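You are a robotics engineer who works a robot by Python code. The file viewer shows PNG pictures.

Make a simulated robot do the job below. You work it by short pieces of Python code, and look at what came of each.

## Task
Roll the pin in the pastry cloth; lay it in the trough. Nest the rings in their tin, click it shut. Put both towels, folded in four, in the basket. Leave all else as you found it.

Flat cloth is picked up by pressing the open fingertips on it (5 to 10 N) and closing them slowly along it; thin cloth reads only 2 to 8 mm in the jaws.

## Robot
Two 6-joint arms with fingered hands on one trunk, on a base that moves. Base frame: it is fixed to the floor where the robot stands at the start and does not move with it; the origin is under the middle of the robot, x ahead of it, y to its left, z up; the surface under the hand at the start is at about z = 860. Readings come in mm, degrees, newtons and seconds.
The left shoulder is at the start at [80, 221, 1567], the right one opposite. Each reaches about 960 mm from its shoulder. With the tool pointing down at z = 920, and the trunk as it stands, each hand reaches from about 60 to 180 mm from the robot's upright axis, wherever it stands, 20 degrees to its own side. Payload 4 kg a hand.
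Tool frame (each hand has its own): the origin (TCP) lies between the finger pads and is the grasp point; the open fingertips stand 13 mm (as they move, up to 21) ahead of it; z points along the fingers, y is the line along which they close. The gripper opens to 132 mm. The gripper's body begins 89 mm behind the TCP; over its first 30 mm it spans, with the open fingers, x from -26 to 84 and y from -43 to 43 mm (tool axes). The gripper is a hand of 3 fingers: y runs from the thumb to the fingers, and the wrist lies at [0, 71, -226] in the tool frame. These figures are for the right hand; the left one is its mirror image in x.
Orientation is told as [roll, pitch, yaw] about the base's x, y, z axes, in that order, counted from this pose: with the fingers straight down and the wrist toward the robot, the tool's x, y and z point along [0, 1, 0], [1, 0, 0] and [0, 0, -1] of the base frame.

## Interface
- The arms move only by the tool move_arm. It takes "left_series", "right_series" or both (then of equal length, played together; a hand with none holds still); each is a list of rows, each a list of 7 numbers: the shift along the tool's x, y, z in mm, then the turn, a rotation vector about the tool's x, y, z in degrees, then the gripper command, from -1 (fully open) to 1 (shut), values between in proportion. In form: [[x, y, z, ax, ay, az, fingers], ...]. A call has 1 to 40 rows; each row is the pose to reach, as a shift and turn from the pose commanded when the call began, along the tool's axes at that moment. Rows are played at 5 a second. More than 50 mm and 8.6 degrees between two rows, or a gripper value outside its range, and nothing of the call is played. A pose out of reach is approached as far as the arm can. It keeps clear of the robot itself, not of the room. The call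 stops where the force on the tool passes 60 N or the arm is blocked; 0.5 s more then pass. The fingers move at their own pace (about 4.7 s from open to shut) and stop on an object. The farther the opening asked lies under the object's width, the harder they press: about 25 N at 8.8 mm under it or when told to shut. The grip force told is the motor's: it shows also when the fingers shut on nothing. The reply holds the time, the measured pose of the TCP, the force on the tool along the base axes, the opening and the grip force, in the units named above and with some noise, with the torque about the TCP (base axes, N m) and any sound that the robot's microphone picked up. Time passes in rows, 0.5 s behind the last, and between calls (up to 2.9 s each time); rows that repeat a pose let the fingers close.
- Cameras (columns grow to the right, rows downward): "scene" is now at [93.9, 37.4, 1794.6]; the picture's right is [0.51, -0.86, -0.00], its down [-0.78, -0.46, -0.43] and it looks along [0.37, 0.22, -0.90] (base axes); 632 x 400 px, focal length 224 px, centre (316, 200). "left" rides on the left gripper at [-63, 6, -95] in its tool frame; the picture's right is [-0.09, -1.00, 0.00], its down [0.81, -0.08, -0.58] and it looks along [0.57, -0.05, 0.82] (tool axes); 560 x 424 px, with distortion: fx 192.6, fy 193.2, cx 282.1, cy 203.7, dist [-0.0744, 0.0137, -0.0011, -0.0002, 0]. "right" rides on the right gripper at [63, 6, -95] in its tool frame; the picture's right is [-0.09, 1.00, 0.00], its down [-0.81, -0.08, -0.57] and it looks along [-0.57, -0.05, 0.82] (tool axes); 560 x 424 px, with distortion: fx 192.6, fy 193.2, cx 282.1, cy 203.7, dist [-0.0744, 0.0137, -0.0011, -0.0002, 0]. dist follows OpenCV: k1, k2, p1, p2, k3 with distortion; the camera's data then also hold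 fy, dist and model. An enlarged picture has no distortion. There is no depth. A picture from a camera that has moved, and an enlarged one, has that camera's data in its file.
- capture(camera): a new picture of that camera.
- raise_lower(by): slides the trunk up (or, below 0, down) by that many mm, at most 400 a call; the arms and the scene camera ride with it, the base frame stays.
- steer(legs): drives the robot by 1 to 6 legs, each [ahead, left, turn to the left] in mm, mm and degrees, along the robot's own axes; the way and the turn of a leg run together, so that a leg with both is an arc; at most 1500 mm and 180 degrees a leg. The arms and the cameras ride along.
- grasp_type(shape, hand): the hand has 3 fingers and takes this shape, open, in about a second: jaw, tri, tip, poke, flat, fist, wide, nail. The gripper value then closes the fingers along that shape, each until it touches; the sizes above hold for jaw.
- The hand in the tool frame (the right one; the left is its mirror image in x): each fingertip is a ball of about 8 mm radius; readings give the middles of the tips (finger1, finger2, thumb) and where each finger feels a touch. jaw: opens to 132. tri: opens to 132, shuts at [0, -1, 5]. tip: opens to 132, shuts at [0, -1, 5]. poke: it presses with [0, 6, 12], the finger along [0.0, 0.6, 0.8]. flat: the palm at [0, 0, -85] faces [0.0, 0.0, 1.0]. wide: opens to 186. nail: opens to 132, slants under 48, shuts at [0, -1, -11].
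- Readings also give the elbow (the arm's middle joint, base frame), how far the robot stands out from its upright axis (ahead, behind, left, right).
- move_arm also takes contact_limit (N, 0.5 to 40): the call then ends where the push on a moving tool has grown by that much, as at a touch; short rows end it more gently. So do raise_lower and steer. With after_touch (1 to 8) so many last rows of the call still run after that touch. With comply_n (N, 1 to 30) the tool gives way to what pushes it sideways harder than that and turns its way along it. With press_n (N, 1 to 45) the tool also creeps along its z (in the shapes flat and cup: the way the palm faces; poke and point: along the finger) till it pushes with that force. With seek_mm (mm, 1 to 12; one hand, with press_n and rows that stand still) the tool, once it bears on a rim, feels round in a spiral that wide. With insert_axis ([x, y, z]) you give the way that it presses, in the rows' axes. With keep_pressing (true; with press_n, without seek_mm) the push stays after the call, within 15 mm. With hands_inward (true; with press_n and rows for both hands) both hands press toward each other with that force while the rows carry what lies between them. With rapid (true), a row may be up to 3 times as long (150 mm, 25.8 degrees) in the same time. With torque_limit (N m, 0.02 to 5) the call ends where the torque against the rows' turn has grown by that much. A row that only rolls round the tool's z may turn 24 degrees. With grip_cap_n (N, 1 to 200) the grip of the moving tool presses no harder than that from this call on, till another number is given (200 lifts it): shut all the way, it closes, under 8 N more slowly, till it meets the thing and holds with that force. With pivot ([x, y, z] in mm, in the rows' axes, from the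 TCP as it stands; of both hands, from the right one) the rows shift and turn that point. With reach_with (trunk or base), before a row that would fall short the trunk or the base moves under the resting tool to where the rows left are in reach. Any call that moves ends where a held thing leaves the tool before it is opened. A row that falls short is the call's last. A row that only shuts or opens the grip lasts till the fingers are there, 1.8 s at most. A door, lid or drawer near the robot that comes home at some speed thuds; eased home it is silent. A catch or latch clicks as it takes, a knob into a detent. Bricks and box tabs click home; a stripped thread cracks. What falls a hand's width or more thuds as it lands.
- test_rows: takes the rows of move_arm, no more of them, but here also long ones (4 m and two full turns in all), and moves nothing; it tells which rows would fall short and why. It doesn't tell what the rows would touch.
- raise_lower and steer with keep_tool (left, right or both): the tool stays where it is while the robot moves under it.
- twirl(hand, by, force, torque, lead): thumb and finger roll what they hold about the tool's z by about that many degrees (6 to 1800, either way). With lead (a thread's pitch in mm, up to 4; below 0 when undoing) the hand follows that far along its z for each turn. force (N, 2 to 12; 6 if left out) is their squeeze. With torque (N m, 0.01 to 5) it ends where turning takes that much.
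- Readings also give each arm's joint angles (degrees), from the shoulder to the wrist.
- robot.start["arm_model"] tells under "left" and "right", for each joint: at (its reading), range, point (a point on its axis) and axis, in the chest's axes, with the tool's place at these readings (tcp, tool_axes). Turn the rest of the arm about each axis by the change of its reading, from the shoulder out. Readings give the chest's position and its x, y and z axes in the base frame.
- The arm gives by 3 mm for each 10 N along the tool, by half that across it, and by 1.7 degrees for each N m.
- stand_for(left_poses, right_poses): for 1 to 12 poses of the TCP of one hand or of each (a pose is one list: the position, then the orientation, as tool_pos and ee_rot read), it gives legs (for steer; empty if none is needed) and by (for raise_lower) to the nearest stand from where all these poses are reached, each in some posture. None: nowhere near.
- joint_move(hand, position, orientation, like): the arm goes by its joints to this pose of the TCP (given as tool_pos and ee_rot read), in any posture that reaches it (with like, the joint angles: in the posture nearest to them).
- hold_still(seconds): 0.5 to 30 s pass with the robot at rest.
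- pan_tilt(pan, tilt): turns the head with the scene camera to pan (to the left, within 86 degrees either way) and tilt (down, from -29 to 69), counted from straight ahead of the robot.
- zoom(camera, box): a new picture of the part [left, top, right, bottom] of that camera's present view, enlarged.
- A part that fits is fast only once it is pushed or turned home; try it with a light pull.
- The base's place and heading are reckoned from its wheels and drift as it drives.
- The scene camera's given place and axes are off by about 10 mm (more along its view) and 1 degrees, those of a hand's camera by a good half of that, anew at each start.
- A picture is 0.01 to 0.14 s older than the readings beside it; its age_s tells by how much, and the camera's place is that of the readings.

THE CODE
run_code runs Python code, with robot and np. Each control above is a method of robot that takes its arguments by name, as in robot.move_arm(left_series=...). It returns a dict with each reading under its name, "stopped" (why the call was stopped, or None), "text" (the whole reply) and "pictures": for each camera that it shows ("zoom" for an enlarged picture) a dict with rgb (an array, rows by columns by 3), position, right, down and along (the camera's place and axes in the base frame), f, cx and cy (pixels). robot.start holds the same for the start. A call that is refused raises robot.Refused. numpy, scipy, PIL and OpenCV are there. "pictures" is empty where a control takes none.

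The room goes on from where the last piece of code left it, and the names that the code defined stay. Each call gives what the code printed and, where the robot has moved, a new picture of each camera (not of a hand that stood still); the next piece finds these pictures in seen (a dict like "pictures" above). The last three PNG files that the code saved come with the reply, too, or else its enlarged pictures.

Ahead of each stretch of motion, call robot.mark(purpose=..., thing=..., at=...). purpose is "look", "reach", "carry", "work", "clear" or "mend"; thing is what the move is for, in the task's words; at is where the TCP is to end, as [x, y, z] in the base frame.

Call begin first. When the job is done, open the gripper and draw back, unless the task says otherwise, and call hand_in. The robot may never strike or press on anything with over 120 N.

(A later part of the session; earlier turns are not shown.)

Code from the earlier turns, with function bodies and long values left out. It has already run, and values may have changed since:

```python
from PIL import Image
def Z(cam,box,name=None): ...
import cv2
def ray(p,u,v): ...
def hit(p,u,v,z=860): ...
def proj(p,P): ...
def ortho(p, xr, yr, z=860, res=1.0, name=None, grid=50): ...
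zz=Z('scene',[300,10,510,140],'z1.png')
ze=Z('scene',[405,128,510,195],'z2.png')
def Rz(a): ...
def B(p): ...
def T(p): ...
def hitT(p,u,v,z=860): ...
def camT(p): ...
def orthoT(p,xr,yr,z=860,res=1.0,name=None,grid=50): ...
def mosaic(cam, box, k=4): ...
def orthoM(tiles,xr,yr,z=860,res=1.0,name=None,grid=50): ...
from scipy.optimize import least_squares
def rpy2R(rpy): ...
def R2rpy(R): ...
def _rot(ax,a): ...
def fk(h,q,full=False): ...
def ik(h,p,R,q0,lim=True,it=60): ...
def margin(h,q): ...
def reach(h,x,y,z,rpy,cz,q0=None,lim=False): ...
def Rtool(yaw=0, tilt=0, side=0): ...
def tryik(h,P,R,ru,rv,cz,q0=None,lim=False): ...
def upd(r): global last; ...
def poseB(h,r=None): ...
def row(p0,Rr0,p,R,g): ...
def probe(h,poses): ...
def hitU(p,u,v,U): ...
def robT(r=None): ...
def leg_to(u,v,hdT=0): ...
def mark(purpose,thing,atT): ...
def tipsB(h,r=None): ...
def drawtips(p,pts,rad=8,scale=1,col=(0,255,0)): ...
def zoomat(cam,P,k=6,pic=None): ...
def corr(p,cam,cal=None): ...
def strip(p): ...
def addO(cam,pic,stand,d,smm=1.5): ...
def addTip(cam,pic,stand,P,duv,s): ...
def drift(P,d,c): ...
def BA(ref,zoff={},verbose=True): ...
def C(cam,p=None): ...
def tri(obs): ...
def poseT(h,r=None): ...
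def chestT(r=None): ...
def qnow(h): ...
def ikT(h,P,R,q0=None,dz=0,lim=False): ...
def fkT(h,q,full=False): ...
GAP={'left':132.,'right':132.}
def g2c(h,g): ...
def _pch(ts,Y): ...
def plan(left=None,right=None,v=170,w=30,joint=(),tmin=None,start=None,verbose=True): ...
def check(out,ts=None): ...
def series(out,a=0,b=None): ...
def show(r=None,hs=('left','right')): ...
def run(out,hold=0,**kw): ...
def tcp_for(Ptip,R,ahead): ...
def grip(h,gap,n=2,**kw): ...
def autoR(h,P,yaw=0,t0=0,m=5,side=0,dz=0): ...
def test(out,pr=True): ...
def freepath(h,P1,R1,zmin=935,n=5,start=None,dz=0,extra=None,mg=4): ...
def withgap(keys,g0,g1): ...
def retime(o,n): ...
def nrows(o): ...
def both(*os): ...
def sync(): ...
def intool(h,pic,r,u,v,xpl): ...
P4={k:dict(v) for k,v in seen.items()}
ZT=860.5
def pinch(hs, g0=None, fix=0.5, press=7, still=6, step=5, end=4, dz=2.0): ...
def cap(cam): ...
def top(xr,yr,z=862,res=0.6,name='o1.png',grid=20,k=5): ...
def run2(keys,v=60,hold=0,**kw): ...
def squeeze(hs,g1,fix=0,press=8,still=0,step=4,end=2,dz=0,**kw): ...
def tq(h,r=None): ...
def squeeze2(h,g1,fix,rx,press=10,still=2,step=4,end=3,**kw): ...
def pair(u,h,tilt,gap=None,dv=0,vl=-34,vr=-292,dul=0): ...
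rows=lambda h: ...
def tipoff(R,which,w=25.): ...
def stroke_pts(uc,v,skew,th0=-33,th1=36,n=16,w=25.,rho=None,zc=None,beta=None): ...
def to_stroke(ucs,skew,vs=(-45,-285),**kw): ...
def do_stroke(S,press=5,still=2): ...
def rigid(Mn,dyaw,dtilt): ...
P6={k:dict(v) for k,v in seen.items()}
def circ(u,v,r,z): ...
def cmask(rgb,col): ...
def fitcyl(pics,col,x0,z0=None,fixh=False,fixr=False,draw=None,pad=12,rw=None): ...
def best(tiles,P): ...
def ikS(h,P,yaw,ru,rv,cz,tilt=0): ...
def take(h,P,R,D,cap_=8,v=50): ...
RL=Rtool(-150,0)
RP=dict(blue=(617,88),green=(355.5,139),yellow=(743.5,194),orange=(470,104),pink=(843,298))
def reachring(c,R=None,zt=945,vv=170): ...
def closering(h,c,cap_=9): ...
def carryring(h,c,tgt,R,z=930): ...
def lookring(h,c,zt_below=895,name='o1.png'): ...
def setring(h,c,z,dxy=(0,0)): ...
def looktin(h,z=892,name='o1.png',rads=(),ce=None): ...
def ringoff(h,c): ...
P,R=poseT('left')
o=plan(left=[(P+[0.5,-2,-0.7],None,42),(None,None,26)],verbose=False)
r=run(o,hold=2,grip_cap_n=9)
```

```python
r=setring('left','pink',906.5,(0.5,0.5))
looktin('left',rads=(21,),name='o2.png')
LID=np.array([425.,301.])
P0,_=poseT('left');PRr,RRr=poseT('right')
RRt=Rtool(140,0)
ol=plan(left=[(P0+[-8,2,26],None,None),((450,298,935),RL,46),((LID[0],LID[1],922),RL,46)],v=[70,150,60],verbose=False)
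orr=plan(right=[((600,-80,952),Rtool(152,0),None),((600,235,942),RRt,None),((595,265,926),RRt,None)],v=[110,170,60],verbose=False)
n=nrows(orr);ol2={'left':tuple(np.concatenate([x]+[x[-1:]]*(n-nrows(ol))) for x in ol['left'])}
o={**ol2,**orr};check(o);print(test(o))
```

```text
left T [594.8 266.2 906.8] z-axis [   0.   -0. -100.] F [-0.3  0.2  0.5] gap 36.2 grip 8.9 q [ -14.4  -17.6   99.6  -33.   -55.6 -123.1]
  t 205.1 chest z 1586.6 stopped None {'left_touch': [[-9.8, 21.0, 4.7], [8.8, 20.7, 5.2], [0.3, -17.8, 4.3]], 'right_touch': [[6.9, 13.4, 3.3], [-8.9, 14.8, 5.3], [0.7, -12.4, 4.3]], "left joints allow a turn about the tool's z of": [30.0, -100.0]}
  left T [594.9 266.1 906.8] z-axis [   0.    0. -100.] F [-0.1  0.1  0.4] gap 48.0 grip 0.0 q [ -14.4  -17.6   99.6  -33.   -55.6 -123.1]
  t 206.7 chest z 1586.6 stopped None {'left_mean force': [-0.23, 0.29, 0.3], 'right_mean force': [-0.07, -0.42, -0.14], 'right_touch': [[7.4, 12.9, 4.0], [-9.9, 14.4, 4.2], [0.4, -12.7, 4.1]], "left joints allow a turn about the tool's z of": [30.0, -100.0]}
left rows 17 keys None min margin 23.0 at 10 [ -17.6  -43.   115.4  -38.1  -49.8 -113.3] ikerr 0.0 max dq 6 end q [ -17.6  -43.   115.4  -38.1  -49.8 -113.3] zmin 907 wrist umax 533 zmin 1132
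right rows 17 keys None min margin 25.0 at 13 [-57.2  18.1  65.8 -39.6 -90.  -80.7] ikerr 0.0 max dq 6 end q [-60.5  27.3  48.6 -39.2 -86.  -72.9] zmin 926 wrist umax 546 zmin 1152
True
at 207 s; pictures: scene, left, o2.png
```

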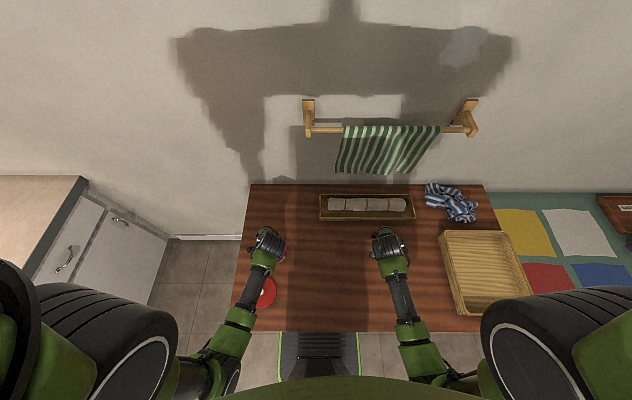

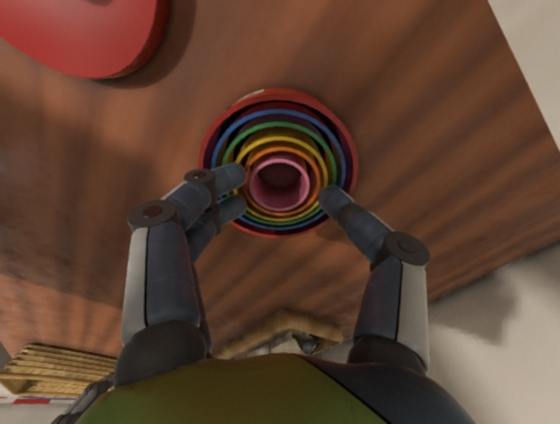

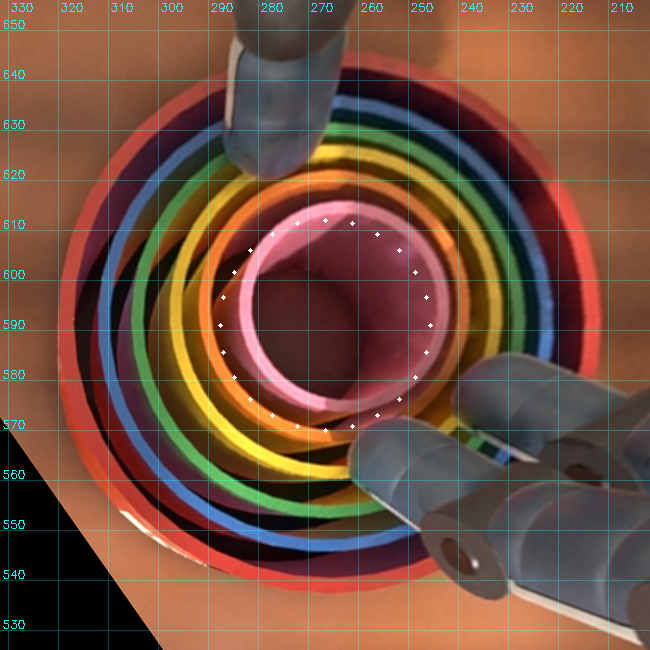

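```python
orr=plan(right=[((600,-80,952),Rtool(152,0),None),((600,232,942),RRt,None),((596.4,261.8,926),RRt,None)],v=[110,170,60],verbose=False)
n=nrows(orr);ol2={'left':tuple(np.concatenate([x]+[x[-1:]]*(n-nrows(ol))) for x in ol['left'])}
o={**ol2,**orr}
mark('carry','smallest ring',(596,262,907))
r=run(o,hold=1)
lookring('right','white',892)
z=Z('left',[170,60,400,234],'z1.png')
```

```text
left T [425.2 301.4 921.3] z-axis [   0.   -0. -100.] F [0.  0.3 0.1] gap 46.4 grip 0.0 q [ -20.3  -43.4  115.5  -39.6  -51.  -110. ]
  right T [596.5 262.9 926.7] z-axis [   0.    0. -100.] F [-0.2 -0.8  0.5] gap 23.0 grip 6.7 q [-60.4  25.5  51.9 -39.3 -86.8 -73.7]
  t 211.4 chest z 1586.6 stopped None {'right_touch': [[7.8, 12.9, 5.7], [-8.1, 13.7, 5.2], [0.4, -13.4, 3.8]], "left joints allow a turn about the tool's z of": [10.0, -50.0], "right joints allow a turn about the tool's z of": [50.0, -80.0]}
ring centre [595.5 263.7 926.7]
at 211 s; pictures: scene, right, left, o1.png, z1.png
```

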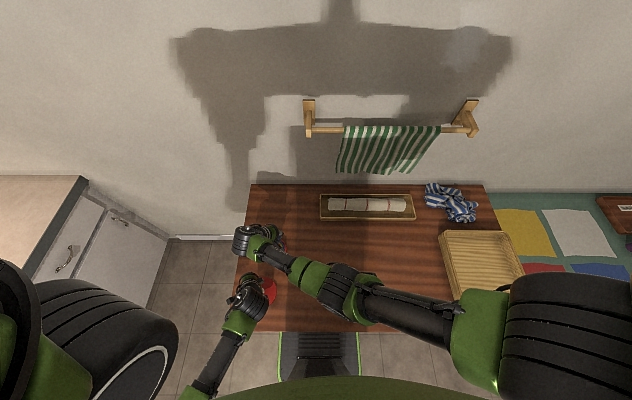

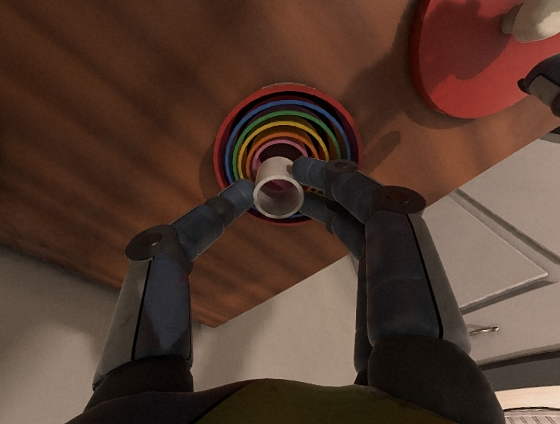

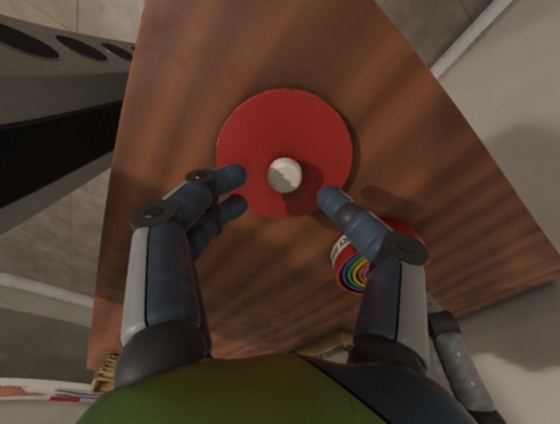

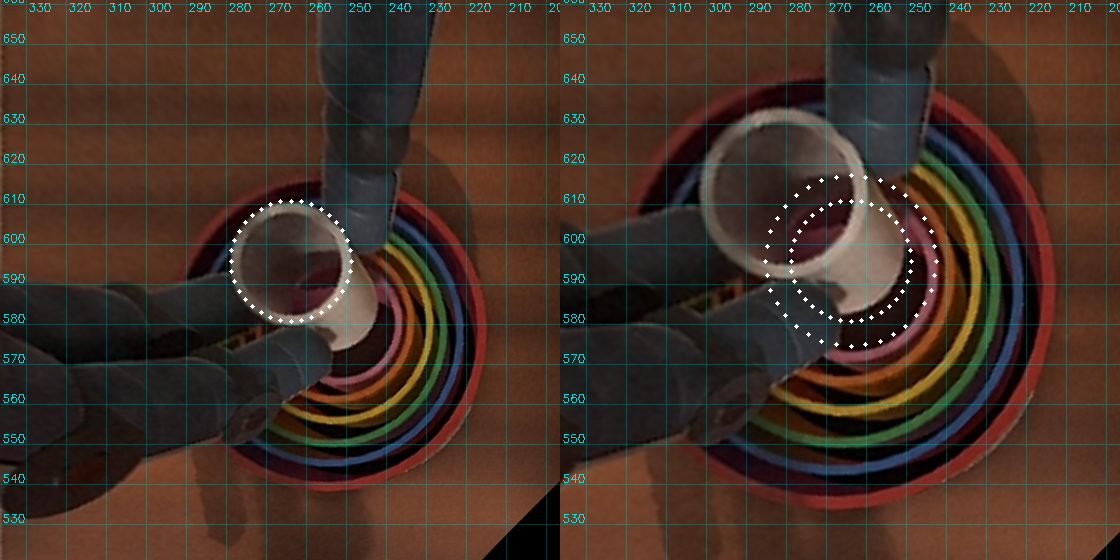

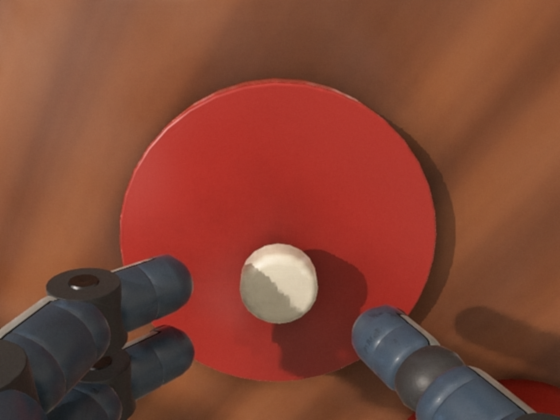

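```python
P,R=poseT('right')
o=plan(right=[(P+[-3.3,-0.8,-6],None,None),(np.r_[P[:2]+[-3.3,-0.8],906.8],None,None)],v=22,verbose=False)
r=run(o,contact_limit=3)
if not r['stopped']:
    mark('clear','smallest ring',(600,-60,950))
    GAP['right']=23.;r=run(plan(right=[(None,None,36)],verbose=False),hold=1)
looktin('right',rads=(15,),name='o2.png')
zk=C('right',zoomat('right',B((425,301,885)),3,cap('right')));Image.fromarray(zk['rgb']).save('z1.png')
a=orthoT(C('left',zoomat('left',B((425,301,880)),2.5,cap('left'))),(355,495),(231,371),z=874,res=0.25,grid=10)
b=orthoT(C('left',zoomat('left',B((425,301,880)),2.5,cap('left'))),(355,495),(231,371),z=893,res=0.25,grid=10)
Image.fromarray(np.hstack([a,b])).save('o1.png');print(T(cap('left')['position']))
```

```text
right T [593.7 262.1 906.5] z-axis [   0.    0. -100.] F [-0.7  0.1  1.8] gap 24.0 grip 7.3 q [-60.6  27.1  45.7 -39.5 -83.5 -70.6]
  t 213.3 chest z 1586.7 stopped None {'right_touch': [[7.0, 12.8, 4.0], [-9.0, 16.1, 4.8], [0.9, -13.5, 5.9]], "right joints allow a turn about the tool's z of": [30.0, -80.0]}
  right T [593.4 262.1 906.3] z-axis [   0.    0. -100.] F [-0.2  0.1  1.6] gap 37.4 grip 0.1 q [-60.6  27.   45.7 -39.5 -83.5 -70.6]
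  t 215.4 chest z 1586.6 stopped None {'left_mean force': [0.03, 0.49, 0.12], 'right_mean force': [-0.36, 0.02, 1.86], 'right_touch': [[13.2, 26.1, 13.5], None, None], "right joints allow a turn about the tool's z of": [30.0, -80.0]}
[ 386.6  354.8 1023.5]
at 216 s; pictures: scene, right, o2.png, z1.png, o1.png
```

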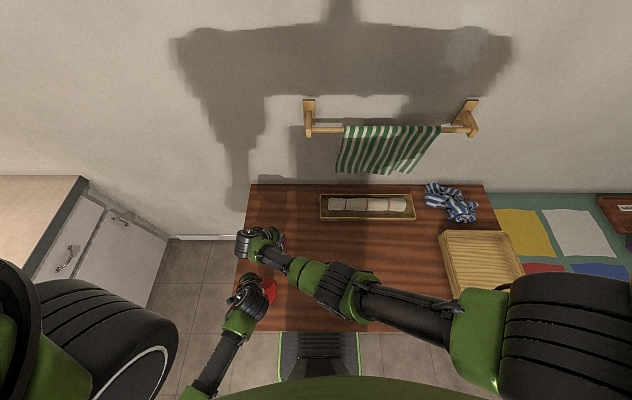

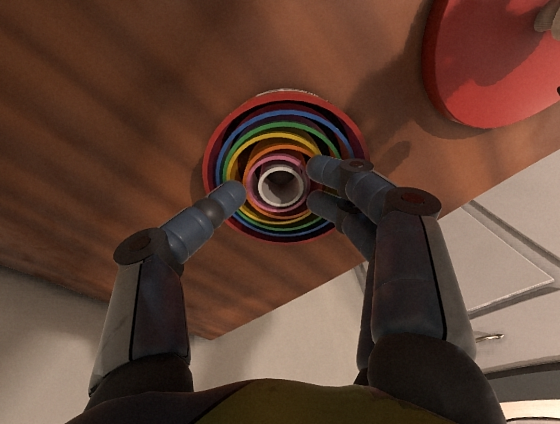

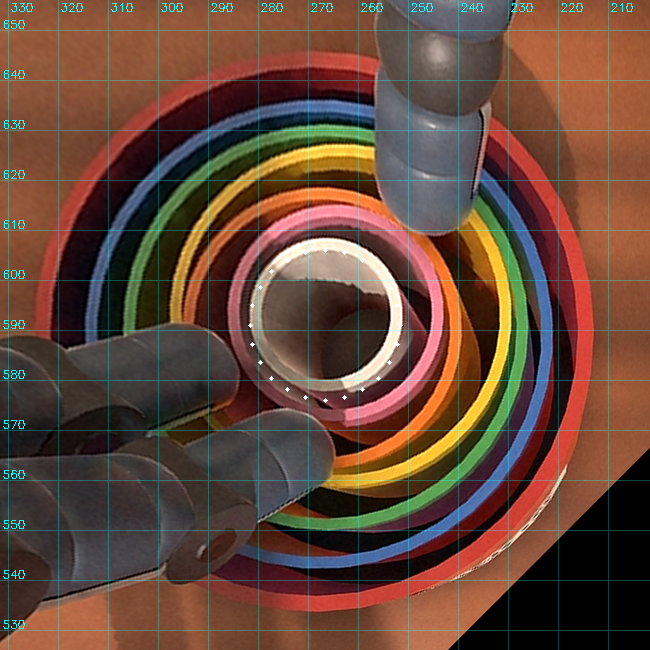

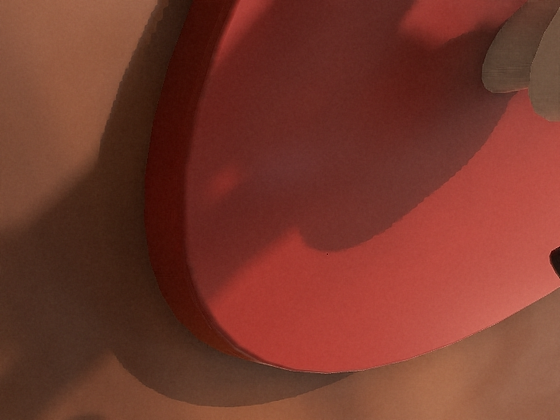

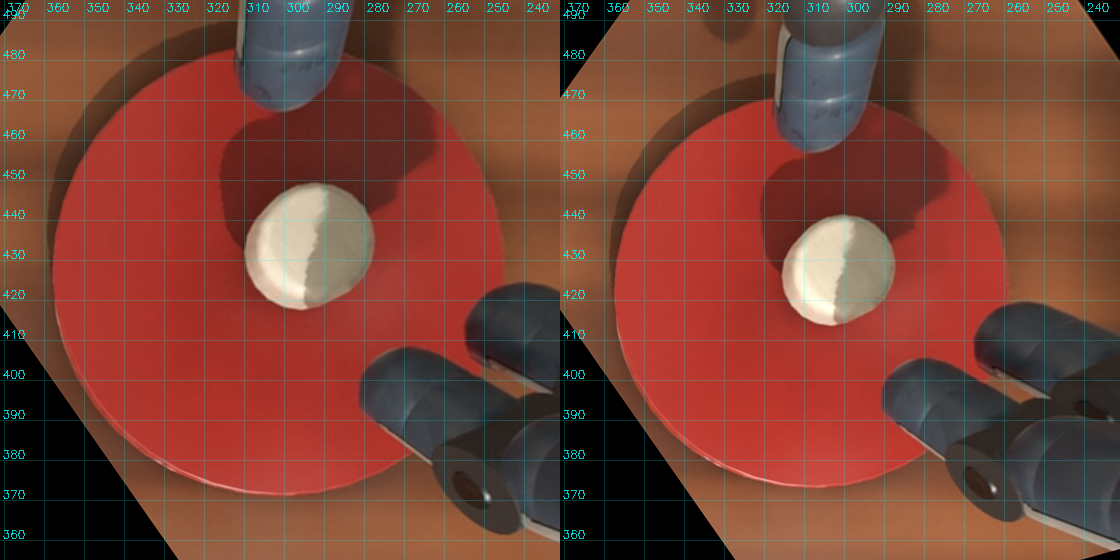

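```python
sync()
LID=np.array([427.3,301.4]);PRr,RRr=poseT('right')
orr=plan(right=[(PRr+[0,-6,30],None,None),((600,-120,965),Rtool(155,0),50)],v=[70,190],verbose=False)
PK=np.r_[LID,889.]-RL@np.array([0,2.0,0])
ol=plan(left=[(PK+[0,0,20],RL,42),(PK,RL,40)],v=[30,25],verbose=False)
n=nrows(orr);pad=lambda o,n:{h:tuple(np.concatenate([x]+[x[-1:]]*(n-len(x)+1)) for x in t) for h,t in o.items()}
o={**pad(ol,max(n,nrows(ol))),**pad(orr,max(n,nrows(ol)))};check(o)
mark('reach','lid of the tin',PK)
if test(o):
    r=run(o)
    o=plan(left=[(None,None,24),(None,None,0)],verbose=False);r=run(o,hold=2,grip_cap_n=14);print(r['left_fingertips'])
    z=Z('left',[170,90,400,264],'z1.png')
```

```text
left rows 15 keys None min margin 23.3 at 1 [ -17.8  -42.7  114.8  -38.5  -49.6 -112.6] ikerr 0.0 max dq 1 end q [ -16.9  -40.2  108.5  -40.3  -46.3 -110.4] zmin 889 wrist umax 368 zmin 1115
right rows 15 keys None min margin 24.9 at 5 [-58.2  18.1  66.  -39.5 -90.1 -80.6] ikerr 0.0 max dq 8 end q [ -12.7  -18.4  109.9  -26.8  -60.9 -135.4] zmin 906 wrist umax 539 zmin 1132
  left T [429.5 302.  889.2] z-axis [  -1.   -0. -100.] F [ 0.2 -0.3  0.3] gap 41.6 grip 0.1 q [ -17.7  -40.4  108.8  -40.3  -46.9 -109.9]
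  right T [ 600.6 -120.   965.5] z-axis [  -0.    0. -100.] F [-0.4 -0.2 -0.3] gap 49.6 grip 0.0 q [ -12.7  -18.8  110.4  -26.8  -61.2 -135.3]
  t 220.6 chest z 1586.6 stopped None {"left joints allow a turn about the tool's z of": [10.0, -120.0], "right joints allow a turn about the tool's z of": [80.0, -20.0]}
  left T [429.5 302.  889.1] z-axis [  -1.   -0. -100.] F [ 0.1 -0.5  0.3] gap 20.2 grip 9.8 q [ -17.7  -40.4  108.8  -40.3  -46.9 -109.9]
  t 224.2 chest z 1586.6 stopped None {'left_mean force': [0.25, -0.25, 0.37], 'left_touch': [[-8.3, 13.9, 1.7], [7.2, 12.2, 1.1], [-0.7, -10.0, 1.9]], 'right_mean force': [-0.61, -0.22, -0.24], "left joints allow a turn about the tool's z of": [10.0, -120.0]}
[[-12.3, 18.7, 5.1], [11.6, 16.2, 3.9], [0.4, -16.1, 2.4]]
at 224 s; pictures: scene, right, left, z1.png
```

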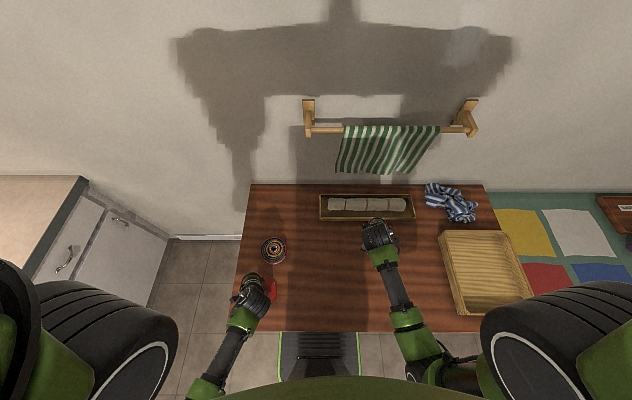

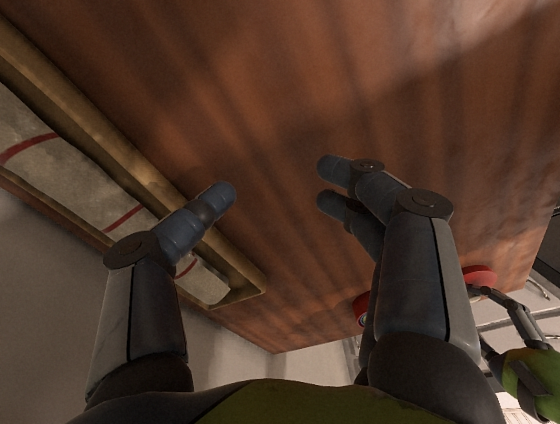

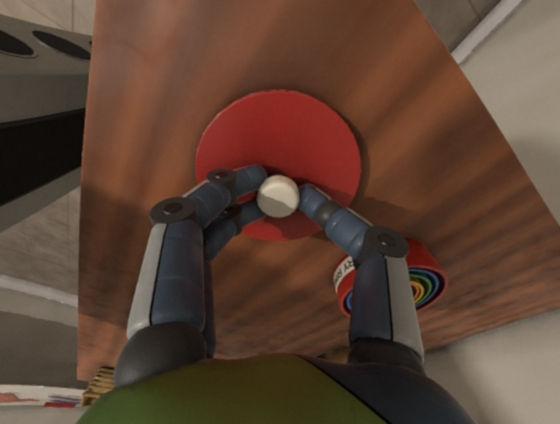

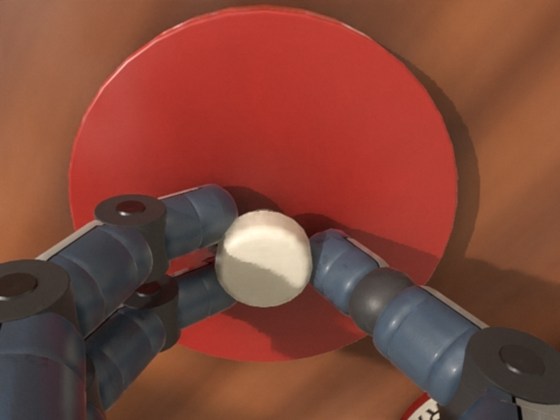

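```python
def fitrim(p,x0,col='red'):
    # circle (u,v,z free; r fixed) to the outline of the lid's top
    m=cmask(p['rgb'],col).astype(np.uint8);uv=proj(p,circ(x0[0],x0[1],x0[2]+8,x0[3]));roi=np.zeros_like(m);cv2.fillConvexPoly(roi,cv2.convexHull(uv.astype(np.int32)),1)
    ys,xs=np.nonzero(cv2.morphologyEx(m*roi,cv2.MORPH_OPEN,np.ones((3,3))));ang=np.linspace(0,2*np.pi,48,endpoint=False);D=np.stack([np.cos(ang),np.sin(ang)],1);s=(np.stack([xs,ys],1)@D.T).max(0)+.5
    f=least_squares(lambda x:(proj(p,circ(x[0],x[1],x[2],x0[3]))@D.T).max(0)-s,x0[:3],loss='cauchy',f_scale=1);return f.x,np.median(abs(f.fun))
P,R=poseT('left');zl0=P[2]
x,e=fitrim(C('left',zoomat('left',B((427,301,874)),2,cap('left'))),[427,301,56.3,874]);print('on table',x,e,x[:2]-P[:2])
offl=x[:2]-P[:2];TIN=np.array([591.1,266.6])
Pt=np.r_[TIN-offl,zl0+41]
o=plan(left=[(P+[4,0,38],RL,None),(Pt+[-20,4,6],None,None),(Pt,None,None)],v=[60,150,40])
mark('carry','lid of the tin',Pt-[0,0,18])
r=run(o,hold=1)
P,R=poseT('left');zl=874+P[2]-zl0
pz=C('left',zoomat('left',B(np.r_[TIN,zl]),2,cap('left')))
x,e=fitrim(pz,[*TIN,56.3,zl]);print('held',x,e)
a=orthoT(pz,(521,661),(196,336),z=zl,res=0.25,grid=10);b=orthoT(pz,(521,661),(196,336),z=ZT+2,res=0.25,grid=10)
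Image.fromarray(np.hstack([a,b])).save('o1.png')
```

```text
on table [426.7 300.9  56. ] 0.9426060492861694 [-2.8 -1. ]
left rows 12 keys [4, 9, 12] min margin 23.9 at 4 [ -15.6  -42.1  116.   -36.6  -49.9 -116.6] ikerr 0.0 max dq 6 end q [ -13.5  -17.9  103.6  -31.   -58.5 -126.7] zmin 889 wrist umax 533 zmin 1115
  left T [594.2 267.2 930.2] z-axis [  -0.    0. -100.] F [-0.8  0.4 -0.7] gap 20.2 grip 9.8 q [ -14.4  -18.4  104.2  -31.8  -59.  -125.7]
  t 227.1 chest z 1586.6 stopped None {'left_touch': [[-9.4, 14.5, 2.6], [6.8, 11.8, 2.3], [-0.8, -9.8, 2.8]], "left joints allow a turn about the tool's z of": [30.0, -90.0]}
held [591.6 265.8  55.9] 1.27962794901498
at 227 s; pictures: scene, left, o1.png
```

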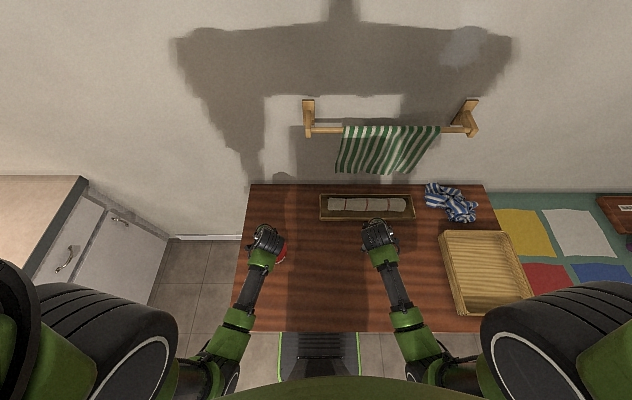

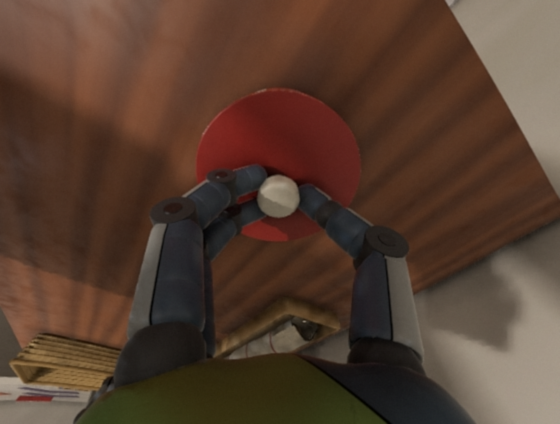

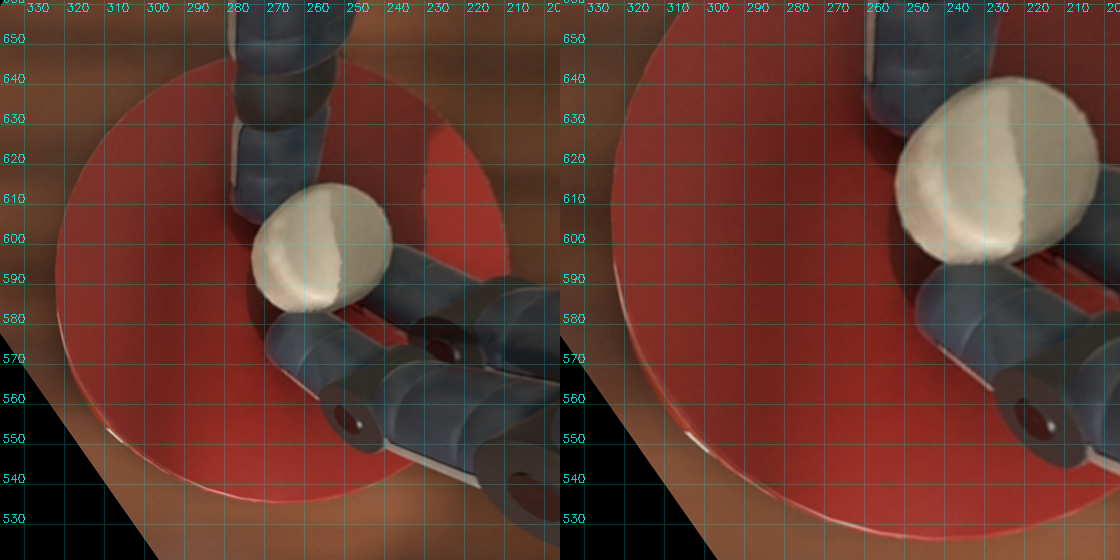

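```python
P,R=poseT('left')
mark('work','lid of the tin',np.r_[P[:2],913])
o=plan(left=[(P+[-0.4,0.7,-4],None,None),(P+[-0.4,0.7,-20],None,None)],v=12,verbose=False)
r=run(o,contact_limit=4)
zs=C('right',zoomat('right',B(np.r_[TIN,890]),6,cap('right')));Image.fromarray(np.clip(zs['rgb']*1.5,0,255).astype(np.uint8)).save('z1.png')
print(r['left_fingertips'],tq('left'))
```

```text
left T [593.8 268.  912. ] z-axis [  -0.    0. -100.] F [0.7 0.6 1.6] gap 19.2 grip 12.1 q [ -14.2  -17.8  100.7  -32.7  -56.4 -124. ]
  t 229.8 chest z 1586.6 stopped stopped in row 9 (left hand): the force on the tool changed by as much as was asked; the commanded pose now lies on the row's line, as far along as the tool got {'left_touch': [[-10.5, 15.2, 5.3], [8.5, 11.3, 0.9], [-0.7, -10.0, 0.4]], "left joints allow a turn about the tool's z of": [30.0, -100.0], 'stopped in row 9 (left hand)': "the force on the tool changed by as much as was asked; the commanded pose now lies on the row's line, as far along as the tool got"}
[[-11.6, 18.2, 5.2], [12.6, 15.3, 4.5], [0.0, -15.2, 2.9]] [-0.1  0.1  0. ]
at 230 s; pictures: scene, left, z1.png
```

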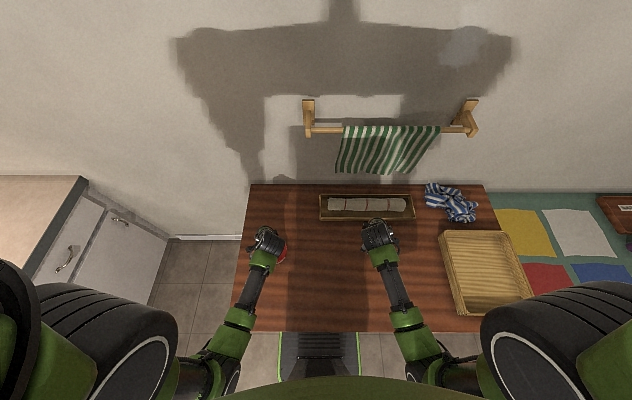

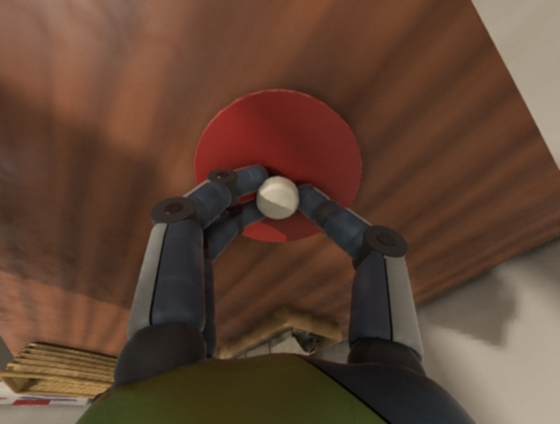

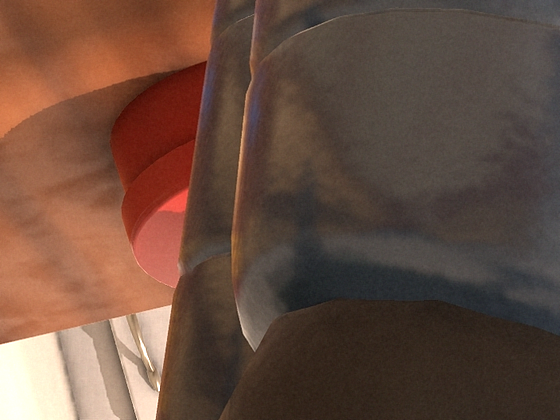

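```python
r=upd(robot.move_arm(left_series=[[0,0,0,0,0,0,1]]*10,press_n=22));show(r,('left',));print(r['left_fingertips'])
print([l for l in r['text'].split('\n') if 'sound' in l.lower() or 'click' in l.lower() or 'heard' in l.lower()])
```

```text
left T [593.6 268.  910.1] z-axis [  -0.    1. -100.] F [-3.3  3.2 21.3] gap 20.5 grip 14.0 q [ -14.1  -17.5   99.9  -32.8  -56.2 -124. ]
  t 231.9 chest z 1586.7 stopped None {'left_mean force': [-2.96, 1.55, 17.66], 'left_touch': [[-10.1, 15.9, 10.5], [9.5, 11.7, 5.1], [-0.1, -12.5, 5.2]], 'right_mean force': [-0.24, -0.45, -0.26], "left joints allow a turn about the tool's z of": [30.0, -100.0], 'heard': 'snap'}
[[-12.3, 18.2, 3.7], [11.9, 13.6, 4.5], [0.0, -15.2, 2.9]]
['heard: snap']
at 232 s; pictures: scene
```

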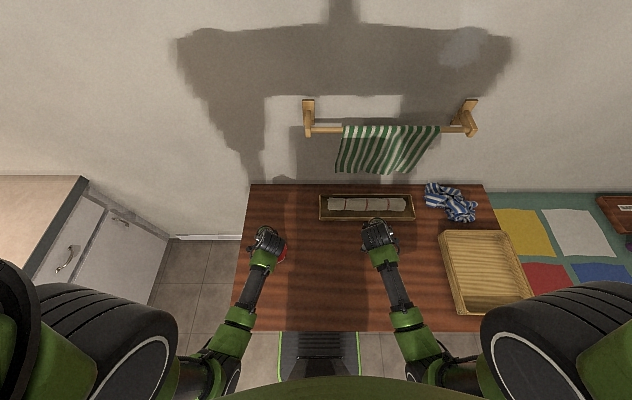

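```python
P,R=poseT('left')
zs0=C('right',zoomat('right',B(np.r_[TIN,890]),6,cap('right')))
r=upd(robot.move_arm(left_series=[[0,0,-z,0,0,0,1] for z in (3,6,9,12,15,15,15,15)]));show(r,('left',))
zs=C('right',zoomat('right',B(np.r_[TIN,890]),6,cap('right')));Image.fromarray(np.clip(np.hstack([zs0['rgb'],zs['rgb']])*1.5,0,255).astype(np.uint8)).save('z1.png')
z=Z('scene',[225,215,330,282],'z2.png')
```

```text
left T [594.3 268.4 916.2] z-axis [  -0.    0. -100.] F [ 0.7  0.4 -2.5] gap 18.6 grip 14.3 q [ -14.1  -18.   101.5  -32.5  -56.9 -124.5]
  t 234.2 chest z 1586.6 stopped None {'left_mean force': [0.54, 0.19, -2.53], 'left_touch': [[-9.1, 15.3, 4.2], [9.3, 10.6, 2.4], [-0.8, -8.9, 1.3]], 'right_mean force': [-0.29, -0.41, -0.26], "left joints allow a turn about the tool's z of": [30.0, -90.0]}
at 234 s; pictures: scene, left, z1.png, z2.png
```

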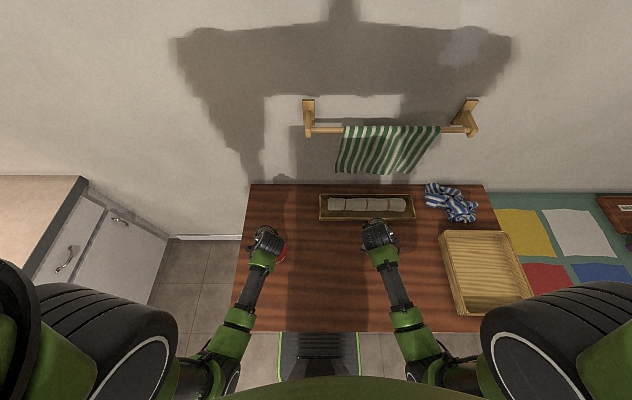

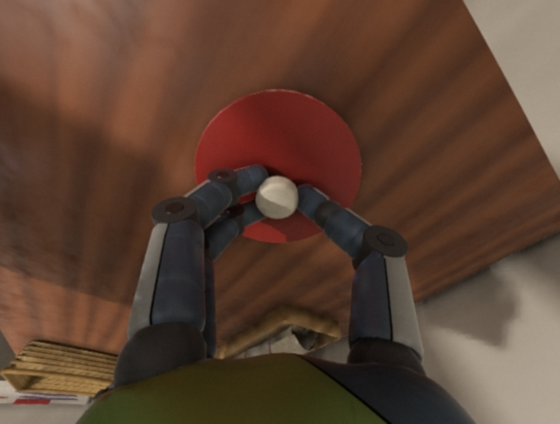

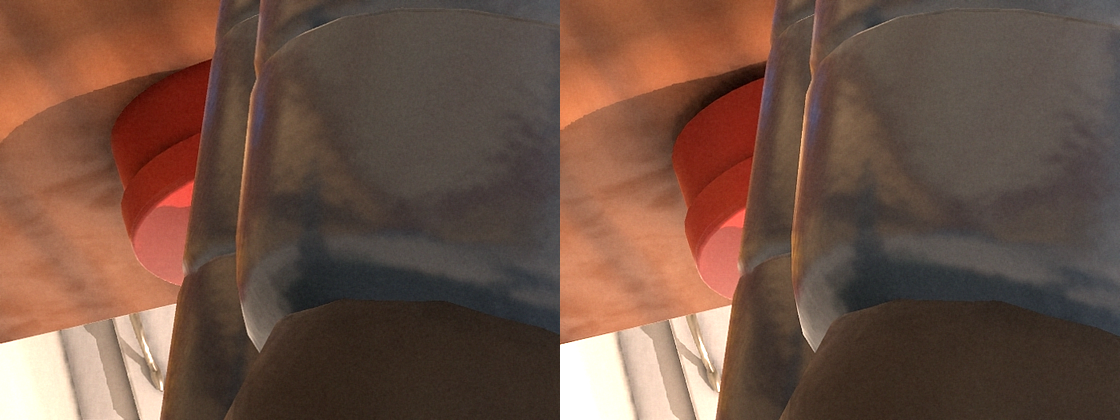

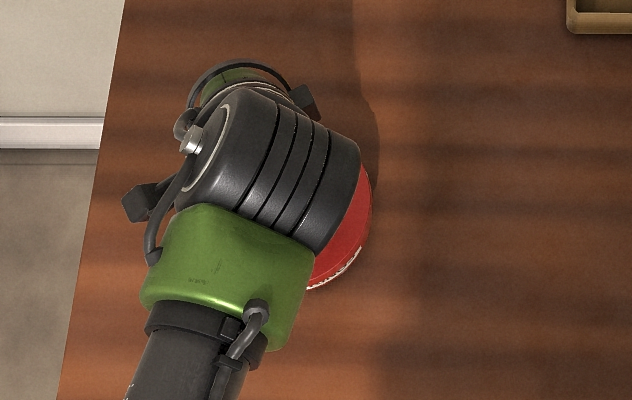

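```python
P,R=poseT('left')
r=run(plan(left=[(P+[0,0,-7],None,None)],v=10,verbose=False),contact_limit=3.5)
mark('clear','lid of the tin',(600,230,965))
GAP['left']=19.;P,R=poseT('left')
r=run(plan(left=[(P+[0,0,1],None,42),(P+[0,-4,35],None,46),((605,225,965),None,50)],v=[30,70,110],verbose=False),grip_cap_n=200)
S7=cap('scene')
zg1=C('scene',Z('scene',[325,112,455,194],'z1.png'))
zb1=C('scene',Z('scene',[400,172,505,239],'z2.png'))
z=Z('scene',[225,215,330,282],'z3.png')
```

```text
left T [594.6 268.2 910.8] z-axis [  -0.    0. -100.] F [0.2 0.2 2. ] gap 18.6 grip 9.3 q [ -14.1  -17.7  100.3  -32.7  -56.3 -124. ]
  t 235.4 chest z 1586.7 stopped None {'left_touch': [[-9.8, 15.5, 7.2], [7.8, 10.5, 0.8], [-0.2, -10.5, 0.8]], "left joints allow a turn about the tool's z of": [30.0, -100.0]}
  left T [604.2 225.  964. ] z-axis [   0.    1. -100.] F [ 0.7  0.7 -0.1] gap 49.6 grip 0.0 q [ -22.3  -15.6  107.7  -33.4  -68.6 -122. ]
  t 238.8 chest z 1586.6 stopped None {"left joints allow a turn about the tool's z of": [30.0, -70.0]}
at 239 s; pictures: scene, left, z1.png, z2.png, z3.png
```

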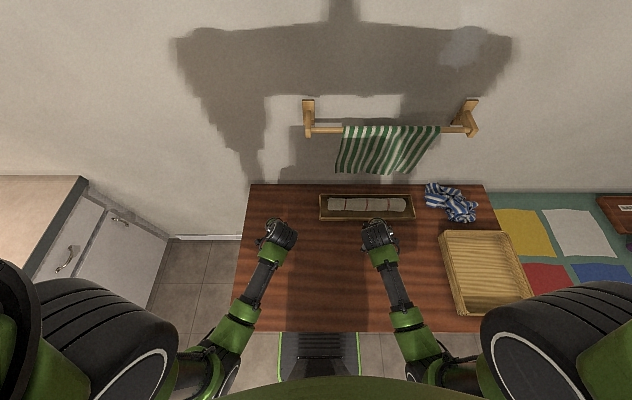

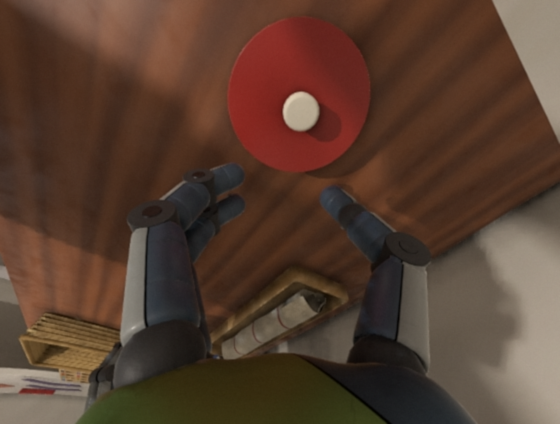

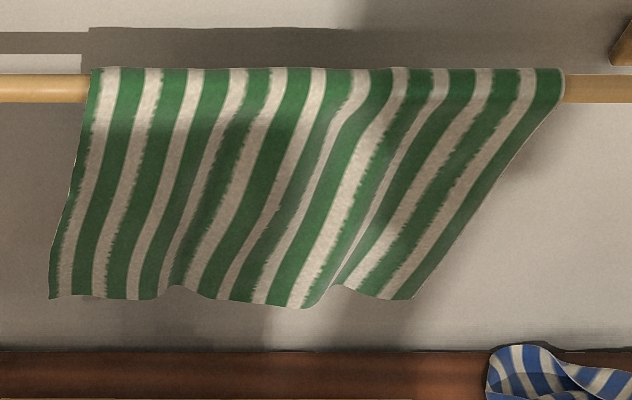

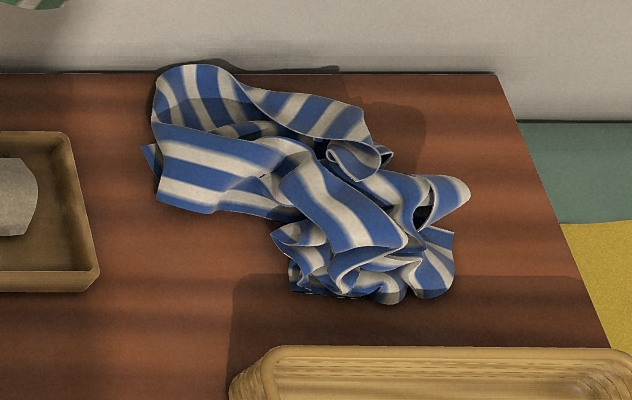

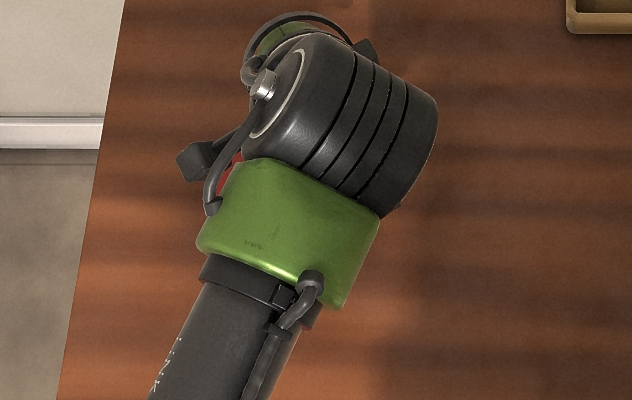

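```python
zzc=corr(zz,'scene')
for n,a,b in[('TL',(162,142),(91,72)),('TR',(443,168),(564,76)),('BL',(128,306),(49,298)),('BR',(346,333),(412,298)),('notch',(207,309),(175,286)),('low',(275,332),(305,308))]:
    print(n,tri([(zzc,*a),(zg1,*b)]))
print('rail',[hitU(zzc,300,166,U) for U in(860,880,900)],[hitU(zg1,40,88,U) for U in(860,880,900)])
Image.fromarray(np.vstack([cv2.resize(P['scene']['rgb'][90:200,220:420],None,fx=4,fy=4,interpolation=cv2.INTER_CUBIC) for P in(P4,P6)])).save('t1.png')
orthoT(zb1,(700,980),(-740,-400),z=885,res=0.35,grid=20,name='o1.png')
orthoT(corr(ze,'scene'),(700,980),(-740,-400),z=885,res=0.35,grid=20,name='o2.png');
```

```text
TL [ 863.1   -3.3 1313.8]
TR [ 850.1 -303.3 1321.2]
BL [ 830.5   11.  1108.6]
BR [ 848.4 -292.6 1083.9]
notch [ 853.7  -96.6 1094.6]
low [ 831.4 -196.5 1091.1]
rail [array([ 860. , -159.3, 1303.5]), array([ 880. , -163.7, 1290.4]), array([ 900. , -168.1, 1277.4])] [array([ 860. ,   30.6, 1302.2]), array([ 880. ,   28.7, 1283.2]), array([ 900. ,   26.9, 1264.1])]
at 239 s; pictures: t1.png, o1.png, o2.png
```

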